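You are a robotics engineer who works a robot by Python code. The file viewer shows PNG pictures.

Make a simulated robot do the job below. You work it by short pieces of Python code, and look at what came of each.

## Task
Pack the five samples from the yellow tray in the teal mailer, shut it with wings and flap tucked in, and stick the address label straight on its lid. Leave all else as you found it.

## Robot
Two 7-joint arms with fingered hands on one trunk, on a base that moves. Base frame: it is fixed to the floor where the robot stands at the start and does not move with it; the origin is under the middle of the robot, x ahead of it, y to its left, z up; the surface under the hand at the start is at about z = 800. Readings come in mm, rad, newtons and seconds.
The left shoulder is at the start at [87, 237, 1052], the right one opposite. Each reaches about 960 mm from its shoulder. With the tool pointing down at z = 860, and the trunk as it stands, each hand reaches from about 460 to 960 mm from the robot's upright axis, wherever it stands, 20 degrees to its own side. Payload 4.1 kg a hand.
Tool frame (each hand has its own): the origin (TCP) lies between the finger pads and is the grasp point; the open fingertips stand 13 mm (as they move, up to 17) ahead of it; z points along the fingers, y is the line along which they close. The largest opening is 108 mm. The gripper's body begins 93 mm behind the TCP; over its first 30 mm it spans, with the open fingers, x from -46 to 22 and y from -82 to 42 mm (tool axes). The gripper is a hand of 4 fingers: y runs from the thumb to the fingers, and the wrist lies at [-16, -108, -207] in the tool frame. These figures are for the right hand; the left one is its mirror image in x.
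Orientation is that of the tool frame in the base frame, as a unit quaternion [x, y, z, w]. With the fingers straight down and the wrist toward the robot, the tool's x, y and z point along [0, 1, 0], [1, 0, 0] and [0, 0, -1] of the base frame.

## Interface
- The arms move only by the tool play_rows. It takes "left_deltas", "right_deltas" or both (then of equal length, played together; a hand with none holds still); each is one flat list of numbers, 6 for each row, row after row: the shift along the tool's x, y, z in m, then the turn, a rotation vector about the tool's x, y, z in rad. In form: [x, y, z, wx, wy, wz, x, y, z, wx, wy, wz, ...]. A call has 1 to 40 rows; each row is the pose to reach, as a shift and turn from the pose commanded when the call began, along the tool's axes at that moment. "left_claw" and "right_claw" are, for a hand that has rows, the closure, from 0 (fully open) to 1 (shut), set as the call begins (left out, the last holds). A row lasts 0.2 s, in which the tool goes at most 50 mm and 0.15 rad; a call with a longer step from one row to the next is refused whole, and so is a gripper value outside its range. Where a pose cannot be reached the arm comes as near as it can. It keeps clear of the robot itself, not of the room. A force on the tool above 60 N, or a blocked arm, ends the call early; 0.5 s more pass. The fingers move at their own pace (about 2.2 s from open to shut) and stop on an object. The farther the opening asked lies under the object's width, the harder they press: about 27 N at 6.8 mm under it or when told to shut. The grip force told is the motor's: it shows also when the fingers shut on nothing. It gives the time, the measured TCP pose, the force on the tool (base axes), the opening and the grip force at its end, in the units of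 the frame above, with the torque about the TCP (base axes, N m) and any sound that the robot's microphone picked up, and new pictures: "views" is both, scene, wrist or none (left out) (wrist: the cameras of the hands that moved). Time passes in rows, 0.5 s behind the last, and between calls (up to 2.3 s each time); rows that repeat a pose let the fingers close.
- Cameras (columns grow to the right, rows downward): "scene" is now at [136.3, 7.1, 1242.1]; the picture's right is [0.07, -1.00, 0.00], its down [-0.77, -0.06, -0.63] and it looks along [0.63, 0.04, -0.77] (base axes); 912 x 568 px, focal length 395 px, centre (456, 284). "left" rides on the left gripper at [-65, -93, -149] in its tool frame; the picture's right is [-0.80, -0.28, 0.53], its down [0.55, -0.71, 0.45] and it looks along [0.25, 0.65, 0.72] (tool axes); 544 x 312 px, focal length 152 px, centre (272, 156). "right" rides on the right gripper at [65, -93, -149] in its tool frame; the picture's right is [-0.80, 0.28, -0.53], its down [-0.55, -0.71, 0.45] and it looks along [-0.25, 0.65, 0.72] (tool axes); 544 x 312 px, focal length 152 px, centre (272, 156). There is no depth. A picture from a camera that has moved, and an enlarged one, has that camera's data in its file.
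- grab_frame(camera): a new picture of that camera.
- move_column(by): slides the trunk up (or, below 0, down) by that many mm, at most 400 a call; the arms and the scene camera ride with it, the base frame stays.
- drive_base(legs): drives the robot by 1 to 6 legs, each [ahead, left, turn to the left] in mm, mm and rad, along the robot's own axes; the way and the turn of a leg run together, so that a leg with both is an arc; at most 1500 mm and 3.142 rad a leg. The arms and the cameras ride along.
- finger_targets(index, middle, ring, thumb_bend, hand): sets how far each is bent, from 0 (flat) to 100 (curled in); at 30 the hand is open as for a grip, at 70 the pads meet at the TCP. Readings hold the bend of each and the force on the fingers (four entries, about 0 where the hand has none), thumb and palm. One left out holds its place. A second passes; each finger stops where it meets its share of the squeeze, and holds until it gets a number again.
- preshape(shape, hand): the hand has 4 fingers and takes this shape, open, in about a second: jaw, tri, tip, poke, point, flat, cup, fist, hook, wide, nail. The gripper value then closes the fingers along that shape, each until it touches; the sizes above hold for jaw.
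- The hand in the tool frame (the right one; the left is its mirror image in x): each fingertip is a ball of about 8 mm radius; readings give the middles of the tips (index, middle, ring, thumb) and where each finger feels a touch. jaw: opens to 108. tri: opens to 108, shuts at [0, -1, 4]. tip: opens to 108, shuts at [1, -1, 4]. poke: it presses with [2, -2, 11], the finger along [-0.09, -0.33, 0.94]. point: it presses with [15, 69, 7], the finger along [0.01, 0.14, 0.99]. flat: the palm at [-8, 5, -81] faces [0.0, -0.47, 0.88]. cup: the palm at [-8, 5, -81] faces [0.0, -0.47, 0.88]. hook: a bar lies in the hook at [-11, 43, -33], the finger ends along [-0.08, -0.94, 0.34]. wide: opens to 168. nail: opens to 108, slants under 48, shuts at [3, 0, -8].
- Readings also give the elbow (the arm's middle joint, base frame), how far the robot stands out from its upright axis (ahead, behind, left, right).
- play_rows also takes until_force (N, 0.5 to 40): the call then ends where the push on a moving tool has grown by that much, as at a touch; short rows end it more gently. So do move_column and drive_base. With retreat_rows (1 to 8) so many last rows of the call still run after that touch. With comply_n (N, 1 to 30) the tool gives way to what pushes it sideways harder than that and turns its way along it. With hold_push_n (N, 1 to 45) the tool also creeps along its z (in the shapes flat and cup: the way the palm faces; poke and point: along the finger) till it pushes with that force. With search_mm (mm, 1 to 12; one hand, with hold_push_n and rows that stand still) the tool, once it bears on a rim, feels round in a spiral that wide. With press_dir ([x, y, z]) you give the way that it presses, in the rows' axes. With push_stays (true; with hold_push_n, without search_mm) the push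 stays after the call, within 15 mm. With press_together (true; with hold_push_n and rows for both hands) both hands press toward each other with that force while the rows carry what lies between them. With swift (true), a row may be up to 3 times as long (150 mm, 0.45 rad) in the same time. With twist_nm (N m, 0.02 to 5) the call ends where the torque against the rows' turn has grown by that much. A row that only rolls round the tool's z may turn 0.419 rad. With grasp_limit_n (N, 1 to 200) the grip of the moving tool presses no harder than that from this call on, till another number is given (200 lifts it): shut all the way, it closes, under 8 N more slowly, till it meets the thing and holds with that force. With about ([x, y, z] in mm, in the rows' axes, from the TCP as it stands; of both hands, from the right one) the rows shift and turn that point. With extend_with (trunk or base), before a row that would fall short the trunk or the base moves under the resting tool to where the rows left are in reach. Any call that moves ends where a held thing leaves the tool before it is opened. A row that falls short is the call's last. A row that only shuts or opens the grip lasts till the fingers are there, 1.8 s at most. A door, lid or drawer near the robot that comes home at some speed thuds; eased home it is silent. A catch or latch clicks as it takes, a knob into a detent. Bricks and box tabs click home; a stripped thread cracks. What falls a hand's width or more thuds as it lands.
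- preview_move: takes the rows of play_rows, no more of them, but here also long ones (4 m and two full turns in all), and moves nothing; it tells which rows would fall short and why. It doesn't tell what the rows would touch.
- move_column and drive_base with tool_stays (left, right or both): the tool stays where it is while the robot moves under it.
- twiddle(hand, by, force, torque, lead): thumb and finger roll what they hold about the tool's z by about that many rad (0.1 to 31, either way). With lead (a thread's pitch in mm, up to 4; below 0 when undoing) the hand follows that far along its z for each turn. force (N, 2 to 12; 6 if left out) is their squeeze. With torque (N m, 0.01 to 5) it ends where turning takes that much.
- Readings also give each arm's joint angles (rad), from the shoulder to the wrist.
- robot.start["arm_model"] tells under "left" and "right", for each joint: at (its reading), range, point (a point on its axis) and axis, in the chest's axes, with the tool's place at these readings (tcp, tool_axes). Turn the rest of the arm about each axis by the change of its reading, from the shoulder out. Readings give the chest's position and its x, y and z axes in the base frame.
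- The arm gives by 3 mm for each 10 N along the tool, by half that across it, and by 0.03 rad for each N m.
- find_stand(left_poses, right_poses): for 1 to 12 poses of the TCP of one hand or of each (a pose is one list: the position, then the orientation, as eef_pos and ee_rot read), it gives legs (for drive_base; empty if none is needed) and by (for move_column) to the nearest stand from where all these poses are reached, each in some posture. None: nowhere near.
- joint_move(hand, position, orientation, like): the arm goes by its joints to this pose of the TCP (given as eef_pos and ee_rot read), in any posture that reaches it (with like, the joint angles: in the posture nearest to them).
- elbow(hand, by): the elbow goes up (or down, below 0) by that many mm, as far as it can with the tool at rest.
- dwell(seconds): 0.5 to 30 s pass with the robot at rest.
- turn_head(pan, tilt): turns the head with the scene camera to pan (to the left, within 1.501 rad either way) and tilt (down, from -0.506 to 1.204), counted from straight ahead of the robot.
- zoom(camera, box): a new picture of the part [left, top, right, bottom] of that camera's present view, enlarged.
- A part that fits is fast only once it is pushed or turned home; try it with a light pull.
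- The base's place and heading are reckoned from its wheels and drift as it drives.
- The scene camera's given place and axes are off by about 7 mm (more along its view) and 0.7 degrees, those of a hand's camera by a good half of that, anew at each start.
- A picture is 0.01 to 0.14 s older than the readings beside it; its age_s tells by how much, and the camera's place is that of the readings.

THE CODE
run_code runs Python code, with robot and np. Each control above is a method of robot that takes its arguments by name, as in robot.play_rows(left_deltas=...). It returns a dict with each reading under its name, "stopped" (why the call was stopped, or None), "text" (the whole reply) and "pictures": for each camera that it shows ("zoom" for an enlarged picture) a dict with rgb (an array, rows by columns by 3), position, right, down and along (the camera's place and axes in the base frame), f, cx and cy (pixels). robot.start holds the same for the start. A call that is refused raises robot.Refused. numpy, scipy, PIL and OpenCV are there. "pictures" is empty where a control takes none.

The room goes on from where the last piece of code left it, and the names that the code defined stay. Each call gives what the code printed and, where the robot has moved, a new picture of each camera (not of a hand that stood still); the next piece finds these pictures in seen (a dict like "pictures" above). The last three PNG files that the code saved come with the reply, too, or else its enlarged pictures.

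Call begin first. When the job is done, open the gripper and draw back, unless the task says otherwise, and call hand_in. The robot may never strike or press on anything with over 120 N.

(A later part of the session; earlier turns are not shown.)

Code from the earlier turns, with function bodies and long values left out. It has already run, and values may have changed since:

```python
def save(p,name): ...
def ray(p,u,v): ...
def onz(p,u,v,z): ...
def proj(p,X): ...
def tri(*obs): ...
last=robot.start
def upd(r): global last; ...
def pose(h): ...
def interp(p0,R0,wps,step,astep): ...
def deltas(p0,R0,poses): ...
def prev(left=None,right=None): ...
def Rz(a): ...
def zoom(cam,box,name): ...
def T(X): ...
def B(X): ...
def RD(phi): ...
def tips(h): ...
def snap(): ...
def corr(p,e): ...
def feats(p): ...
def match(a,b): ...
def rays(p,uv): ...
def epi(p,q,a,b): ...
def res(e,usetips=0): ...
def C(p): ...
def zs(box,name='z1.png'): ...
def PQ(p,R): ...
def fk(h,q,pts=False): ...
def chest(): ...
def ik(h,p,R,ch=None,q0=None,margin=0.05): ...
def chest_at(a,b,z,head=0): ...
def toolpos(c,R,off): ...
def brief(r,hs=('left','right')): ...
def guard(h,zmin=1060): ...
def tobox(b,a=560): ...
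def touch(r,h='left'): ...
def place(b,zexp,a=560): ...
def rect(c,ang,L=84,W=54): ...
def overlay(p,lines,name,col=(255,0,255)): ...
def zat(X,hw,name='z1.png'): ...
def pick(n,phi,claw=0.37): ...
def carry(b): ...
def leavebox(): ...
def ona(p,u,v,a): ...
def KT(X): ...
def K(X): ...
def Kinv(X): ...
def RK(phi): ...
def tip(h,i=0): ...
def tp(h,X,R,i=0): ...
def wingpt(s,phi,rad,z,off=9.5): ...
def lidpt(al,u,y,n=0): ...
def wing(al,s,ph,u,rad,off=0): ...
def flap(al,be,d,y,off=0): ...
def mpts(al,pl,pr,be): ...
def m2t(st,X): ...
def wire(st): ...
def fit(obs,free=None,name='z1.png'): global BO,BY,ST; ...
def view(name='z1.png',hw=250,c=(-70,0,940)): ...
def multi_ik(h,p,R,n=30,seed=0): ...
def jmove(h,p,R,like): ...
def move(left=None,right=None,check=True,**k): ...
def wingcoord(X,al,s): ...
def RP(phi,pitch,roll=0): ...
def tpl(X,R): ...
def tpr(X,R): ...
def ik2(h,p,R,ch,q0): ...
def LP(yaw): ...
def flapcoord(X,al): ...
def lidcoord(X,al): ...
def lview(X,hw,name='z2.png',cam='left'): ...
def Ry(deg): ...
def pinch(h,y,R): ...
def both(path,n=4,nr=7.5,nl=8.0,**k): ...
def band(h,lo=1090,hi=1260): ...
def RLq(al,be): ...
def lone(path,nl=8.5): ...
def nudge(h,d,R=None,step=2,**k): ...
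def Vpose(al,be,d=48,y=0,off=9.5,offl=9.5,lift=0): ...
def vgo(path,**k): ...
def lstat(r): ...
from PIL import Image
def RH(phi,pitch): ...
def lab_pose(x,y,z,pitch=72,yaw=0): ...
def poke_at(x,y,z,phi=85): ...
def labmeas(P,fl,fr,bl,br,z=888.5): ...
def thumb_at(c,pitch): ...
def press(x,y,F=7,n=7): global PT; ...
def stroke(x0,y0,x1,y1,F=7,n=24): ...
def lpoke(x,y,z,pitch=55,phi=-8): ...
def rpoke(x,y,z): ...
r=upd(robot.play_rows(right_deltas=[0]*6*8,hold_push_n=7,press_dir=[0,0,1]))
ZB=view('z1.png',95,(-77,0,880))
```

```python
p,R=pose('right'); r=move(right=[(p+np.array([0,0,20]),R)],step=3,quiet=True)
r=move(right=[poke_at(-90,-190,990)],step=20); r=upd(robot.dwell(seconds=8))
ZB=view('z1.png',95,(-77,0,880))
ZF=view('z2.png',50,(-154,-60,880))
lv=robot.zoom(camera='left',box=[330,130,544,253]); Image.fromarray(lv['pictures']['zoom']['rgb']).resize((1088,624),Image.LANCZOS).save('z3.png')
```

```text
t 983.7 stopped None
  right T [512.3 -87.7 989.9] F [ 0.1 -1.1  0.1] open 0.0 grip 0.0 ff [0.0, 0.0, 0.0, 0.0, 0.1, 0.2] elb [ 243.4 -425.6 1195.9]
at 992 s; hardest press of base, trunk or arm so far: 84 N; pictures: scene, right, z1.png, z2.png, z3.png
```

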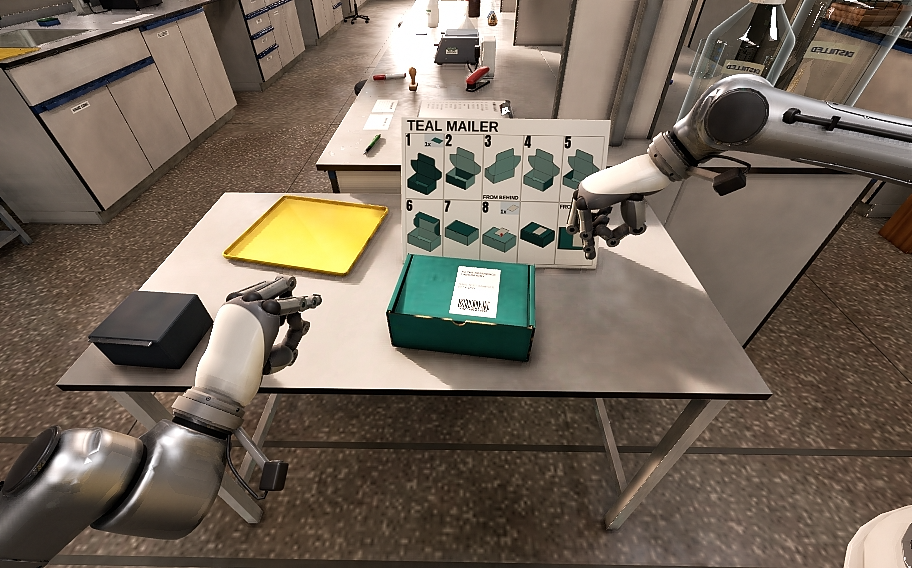

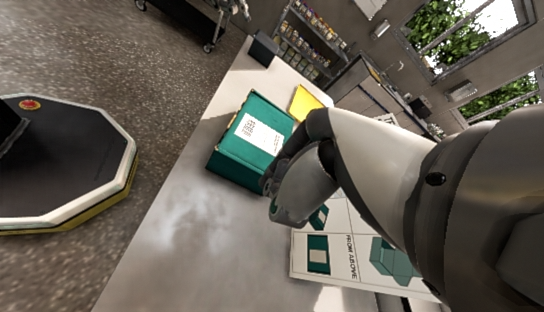

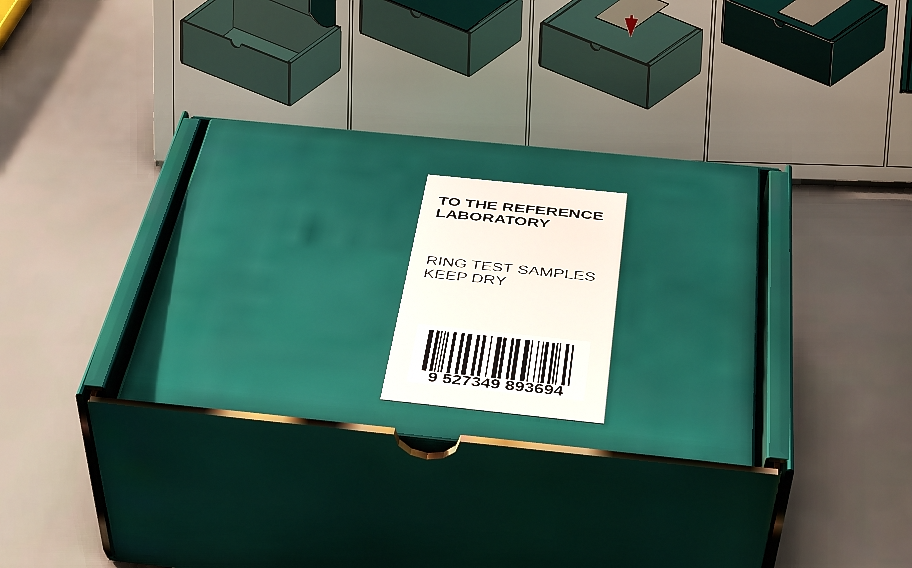

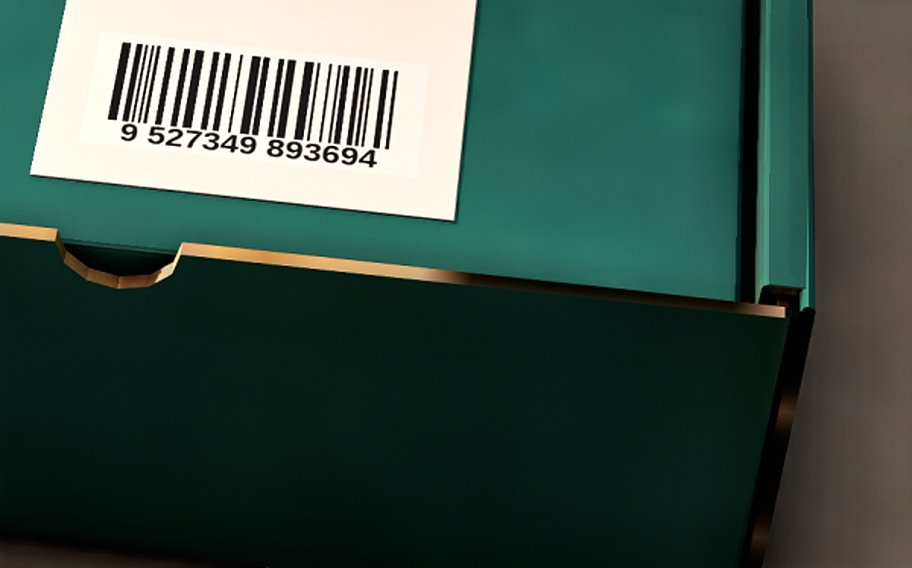

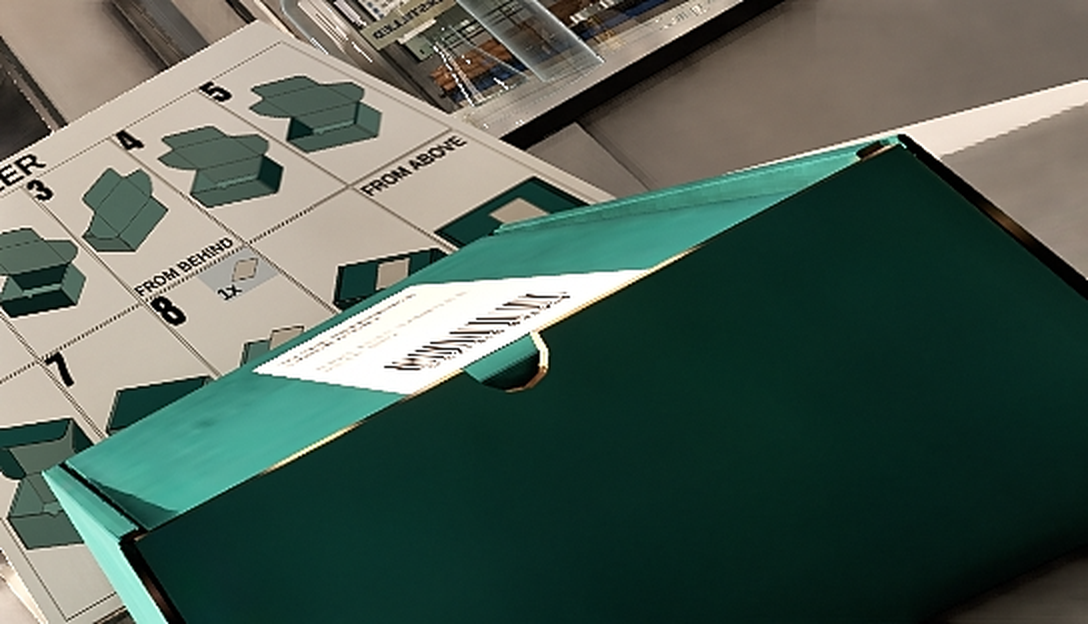

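```python
fit([(ZB,dict(bFL=(111,560),tFL=(78,397),tFR=(794,471),tBL=(185,112),tBR=(789,166)))],name=None)
PT=np.array(last['right_fingertips'][0])
r=move(left=[(B((380,420,1030)),RH(-12,80))],step=25); print(r['left_joint angles'])
r=move(right=[poke_at(-95,0,970),poke_at(-95,145,950)],step=25); print(r['right_joint angles']); band('right',1060,1260)
r=move(right=[poke_at(-95,142,876)],step=6,hold=1,until_force=2.5); print(tip('right',0))
ZB=view('z1.png',120,(-77,30,890))
```

```text
state a,b,yaw,lid,wL,wR,flap [623.2  88.9  -7.9   0.   90.   90.   90. ] res [-0.7 -0.4  0.1 -0.8  0.6 -0.8 -0.7  1.3  0.6  1. ]
t 994.0 stopped None
  left T [ 380.3  419.8 1030.4] F [-0.   0.1  0. ] open 0.0 grip 0.1 ff [0.0, 0.0, 0.0, 0.1, 0.1, 0.0] elb [-132.6  623.8  875.9]
[0.002, 0.798, -0.12, 2.454, 2.581, 0.271, -1.775]
t 997.9 stopped None
  right T [552.4 247.  952.2] F [0.6 0.5 0. ] open 0.0 grip 0.0 ff [0.0, 0.0, 0.0, 0.0, 0.1, 0.0] elb [ 413.8 -180.  1114.5]
[1.258, 0.775, -1.044, 1.792, 1.377, -1.068, 0.154]
t 1001.2 stopped None
  right T [551.2 241.3 878.1] F [-0.2  0.   0.1] open 0.0 grip 0.0 ff [0.0, 0.0, 0.0, 0.0, 0.0, 0.1] elb [ 406.7 -188.3 1072. ]
[-95.8 141.6 875.1]
at 1001 s; hardest press of base, trunk or arm so far: 84 N; pictures: scene, right, left, z1.png
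```

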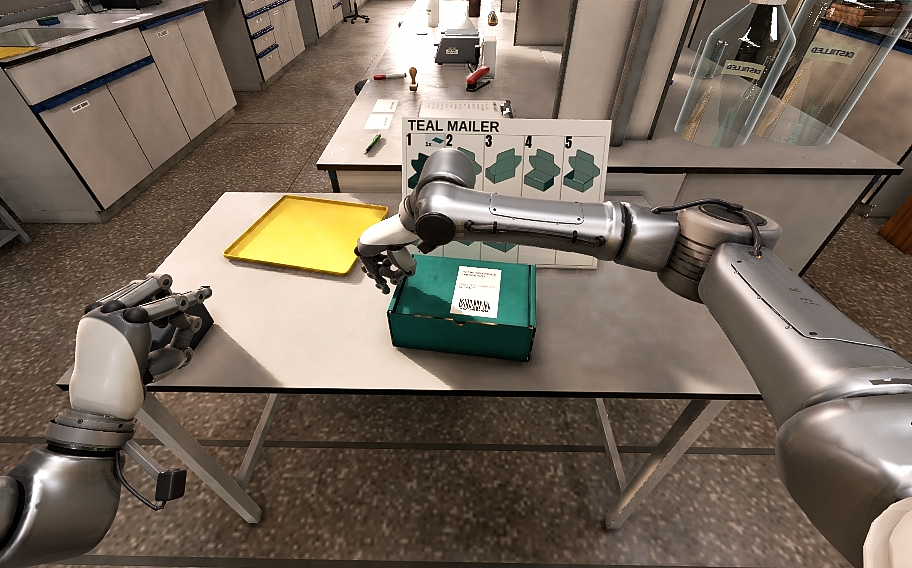

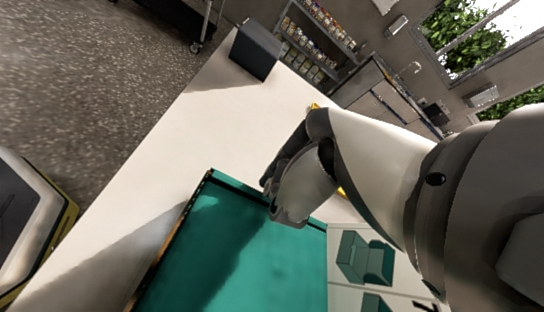

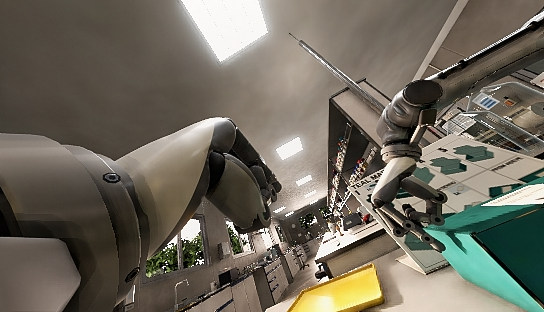

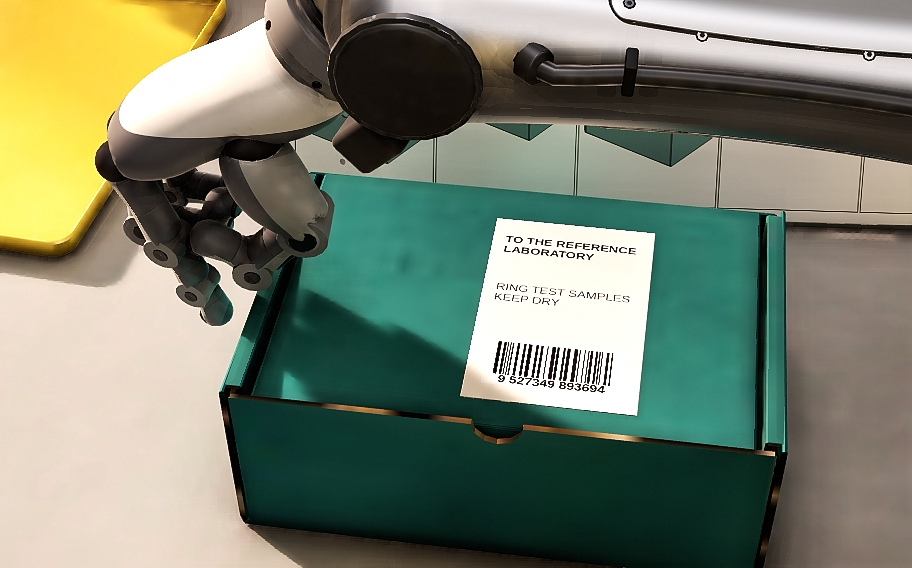

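```python
r=move(right=[poke_at(-95,131,876),poke_at(-90,94,876)],step=3,until_force=3); touch(r,'right'); print(tip('right',0))
c=tip('right',0)
r=move(right=[poke_at(c[0],c[1]+10,878),poke_at(c[0],c[1]+10,960)],step=10,quiet=True)
r=move(right=[poke_at(-110,-80,1030),(B((470,-290,1060)),RD(70))],step=25); band('right')
ZB=view('z1.png',105,(-70,-35,880))
```

```text
t 1005.0 stopped None
  right T [550.  193.2 882. ] F [0.5 1.2 0.4] open 0.0 grip 0.0 ff [0.9, 0.0, 0.1, 0.1, 0.1, 0.1] elb [ 393.8 -228.9 1075.2]
   ['right_touch: [[1.8, -4.6, 3.7], -, -, -]'] 0.0 [0.9, 0.0, 0.1, 0.1, 0.1, 0.1]
[-89.2  95.7 878. ]
t 1012.7 stopped None
  right T [ 470.  -288.  1057.9] F [-0.5  0.3 -0.4] open 0.0 grip 0.0 ff [0.0, 0.1, 0.0, 0.0, 0.1, 0.0] elb [ 111.2 -444.7 1310.3]
elbow right 1310.3 -> [ 117.3 -469.8 1192.5]
at 1016 s; hardest press of base, trunk or arm so far: 84 N; pictures: scene, right, z1.png
```

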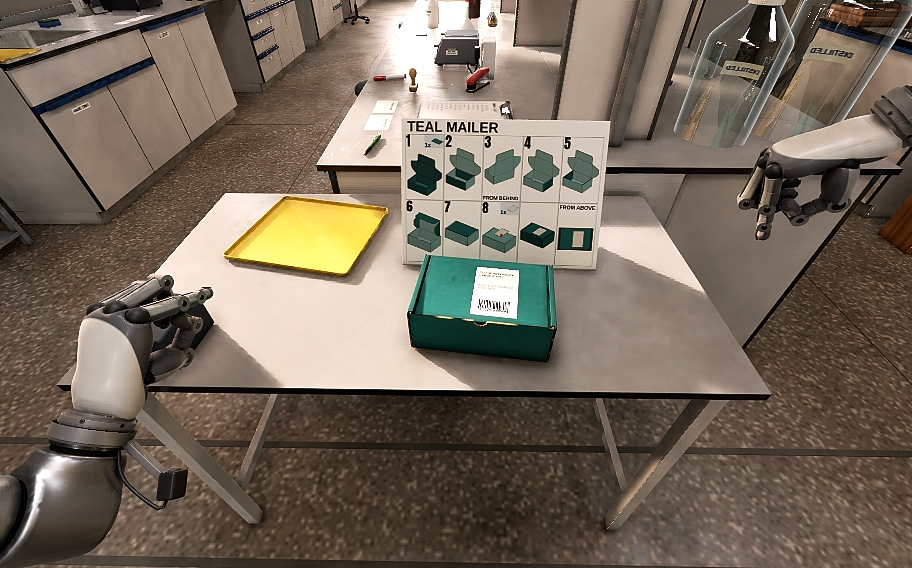

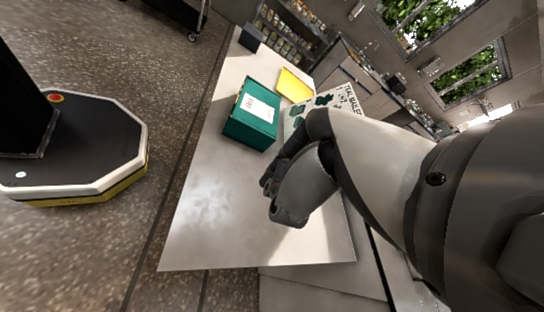

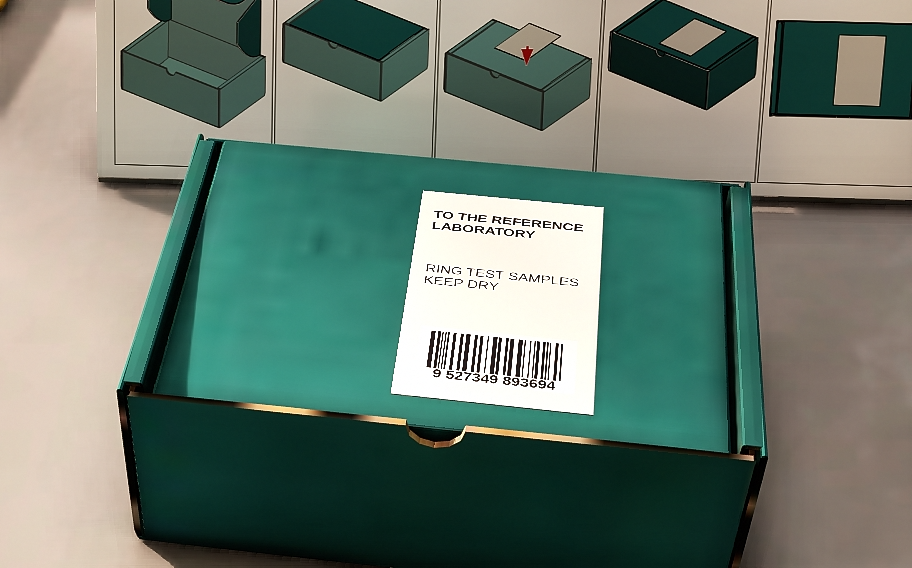

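```python
r=upd(robot.preshape(shape='jaw',hand='left')); r=upd(robot.preshape(shape='jaw',hand='right'))
r=upd(robot.play_rows(left_deltas=[0]*6*3,right_deltas=[0]*6*3,left_claw=0.0,right_claw=0.0))
fit([(ZB,dict(bFL=(141,538),tFL=(118,389),tFR=(768,455),tBL=(200,134),tBR=(750,182)))],name=None)
print('centre',KT((-77,0,0)))
P4=[Kinv(onz(ZB,*uv,z)) for uv,z in [((423,191),889),((604,207),889),((594,414),885),((391,393),885)]]; print(P4)
print('label side angles',np.degrees(np.arctan2(P4[0][1]-P4[3][1],P4[0][0]-P4[3][0])),np.degrees(np.arctan2(P4[1][1]-P4[2][1],P4[1][0]-P4[2][0])))
r=upd(robot.dwell(seconds=20)); brief(r)
ZB=view('z1.png',105,(-70,0,880))
r=upd(robot.turn_head(pan=-0.05,tilt=0.75))
```

```text
state a,b,yaw,lid,wL,wR,flap [623.2  54.8  -7.8   0.   90.   90.   90. ] res [-0.6 -0.6  0.4 -0.4  0.5 -0.5 -0.3  1.  -0.   0.8]
centre [546.9  65.3   0. ]
[array([-26.6,  18.1, 889. ]), array([-26.7, -58.4, 889. ]), array([-142.1,  -57.3,  885. ]), array([-141.7,   18.9,  885. ])]
label side angles -0.4038163186678038 -0.5196591379325045
t 1039.6 stopped None
  left T [ 380.1  420.5 1029.8] F [ 0.4 -0.2  0.2] open 103.4 grip 0.0 ff [0.1, 0.0, 0.0, 0.0, 0.1, 0.0] elb [-134.5  620.1  869.5]
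  right T [ 470.1 -288.3 1058.3] F [-0.1  0.4  0.4] open 102.4 grip 0.0 ff [0.0, 0.1, 0.1, 0.0, 0.1, 0.0] elb [ 117.3 -469.8 1192.5]
at 1041 s; hardest press of base, trunk or arm so far: 84 N; pictures: scene, right, left, z1.png
```

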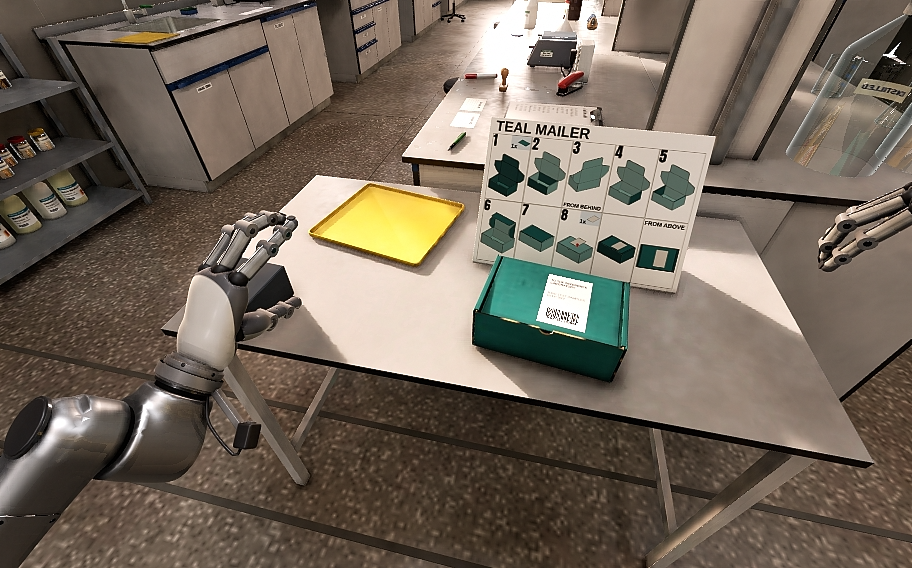

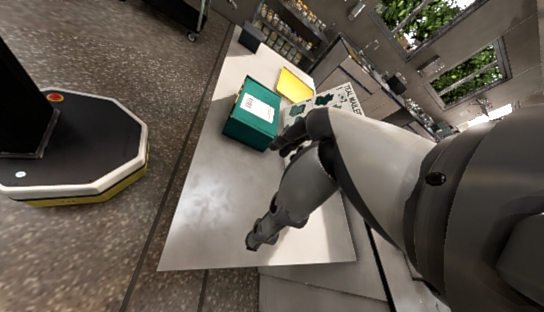

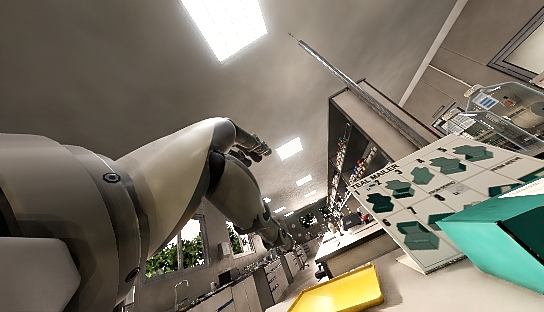

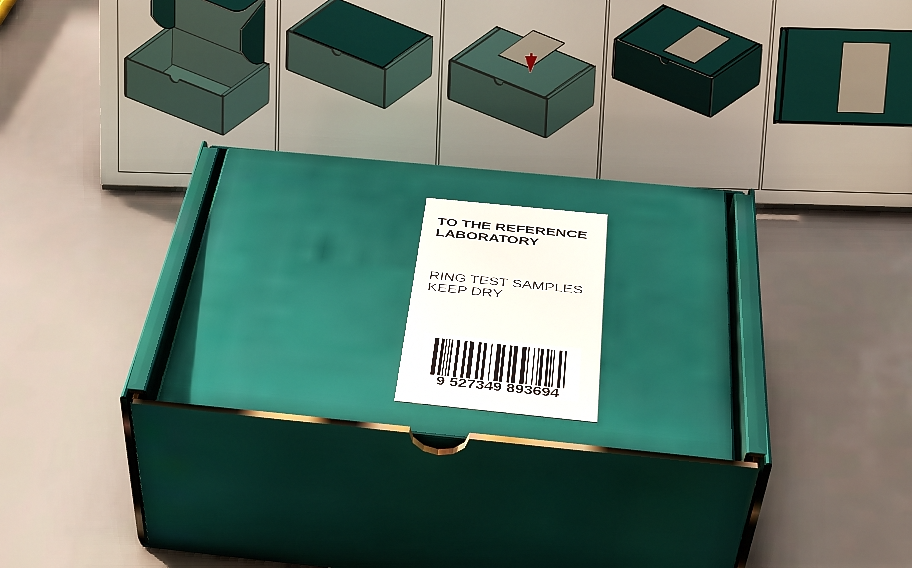

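Request:
hand_in()

```text
Handed in.
```

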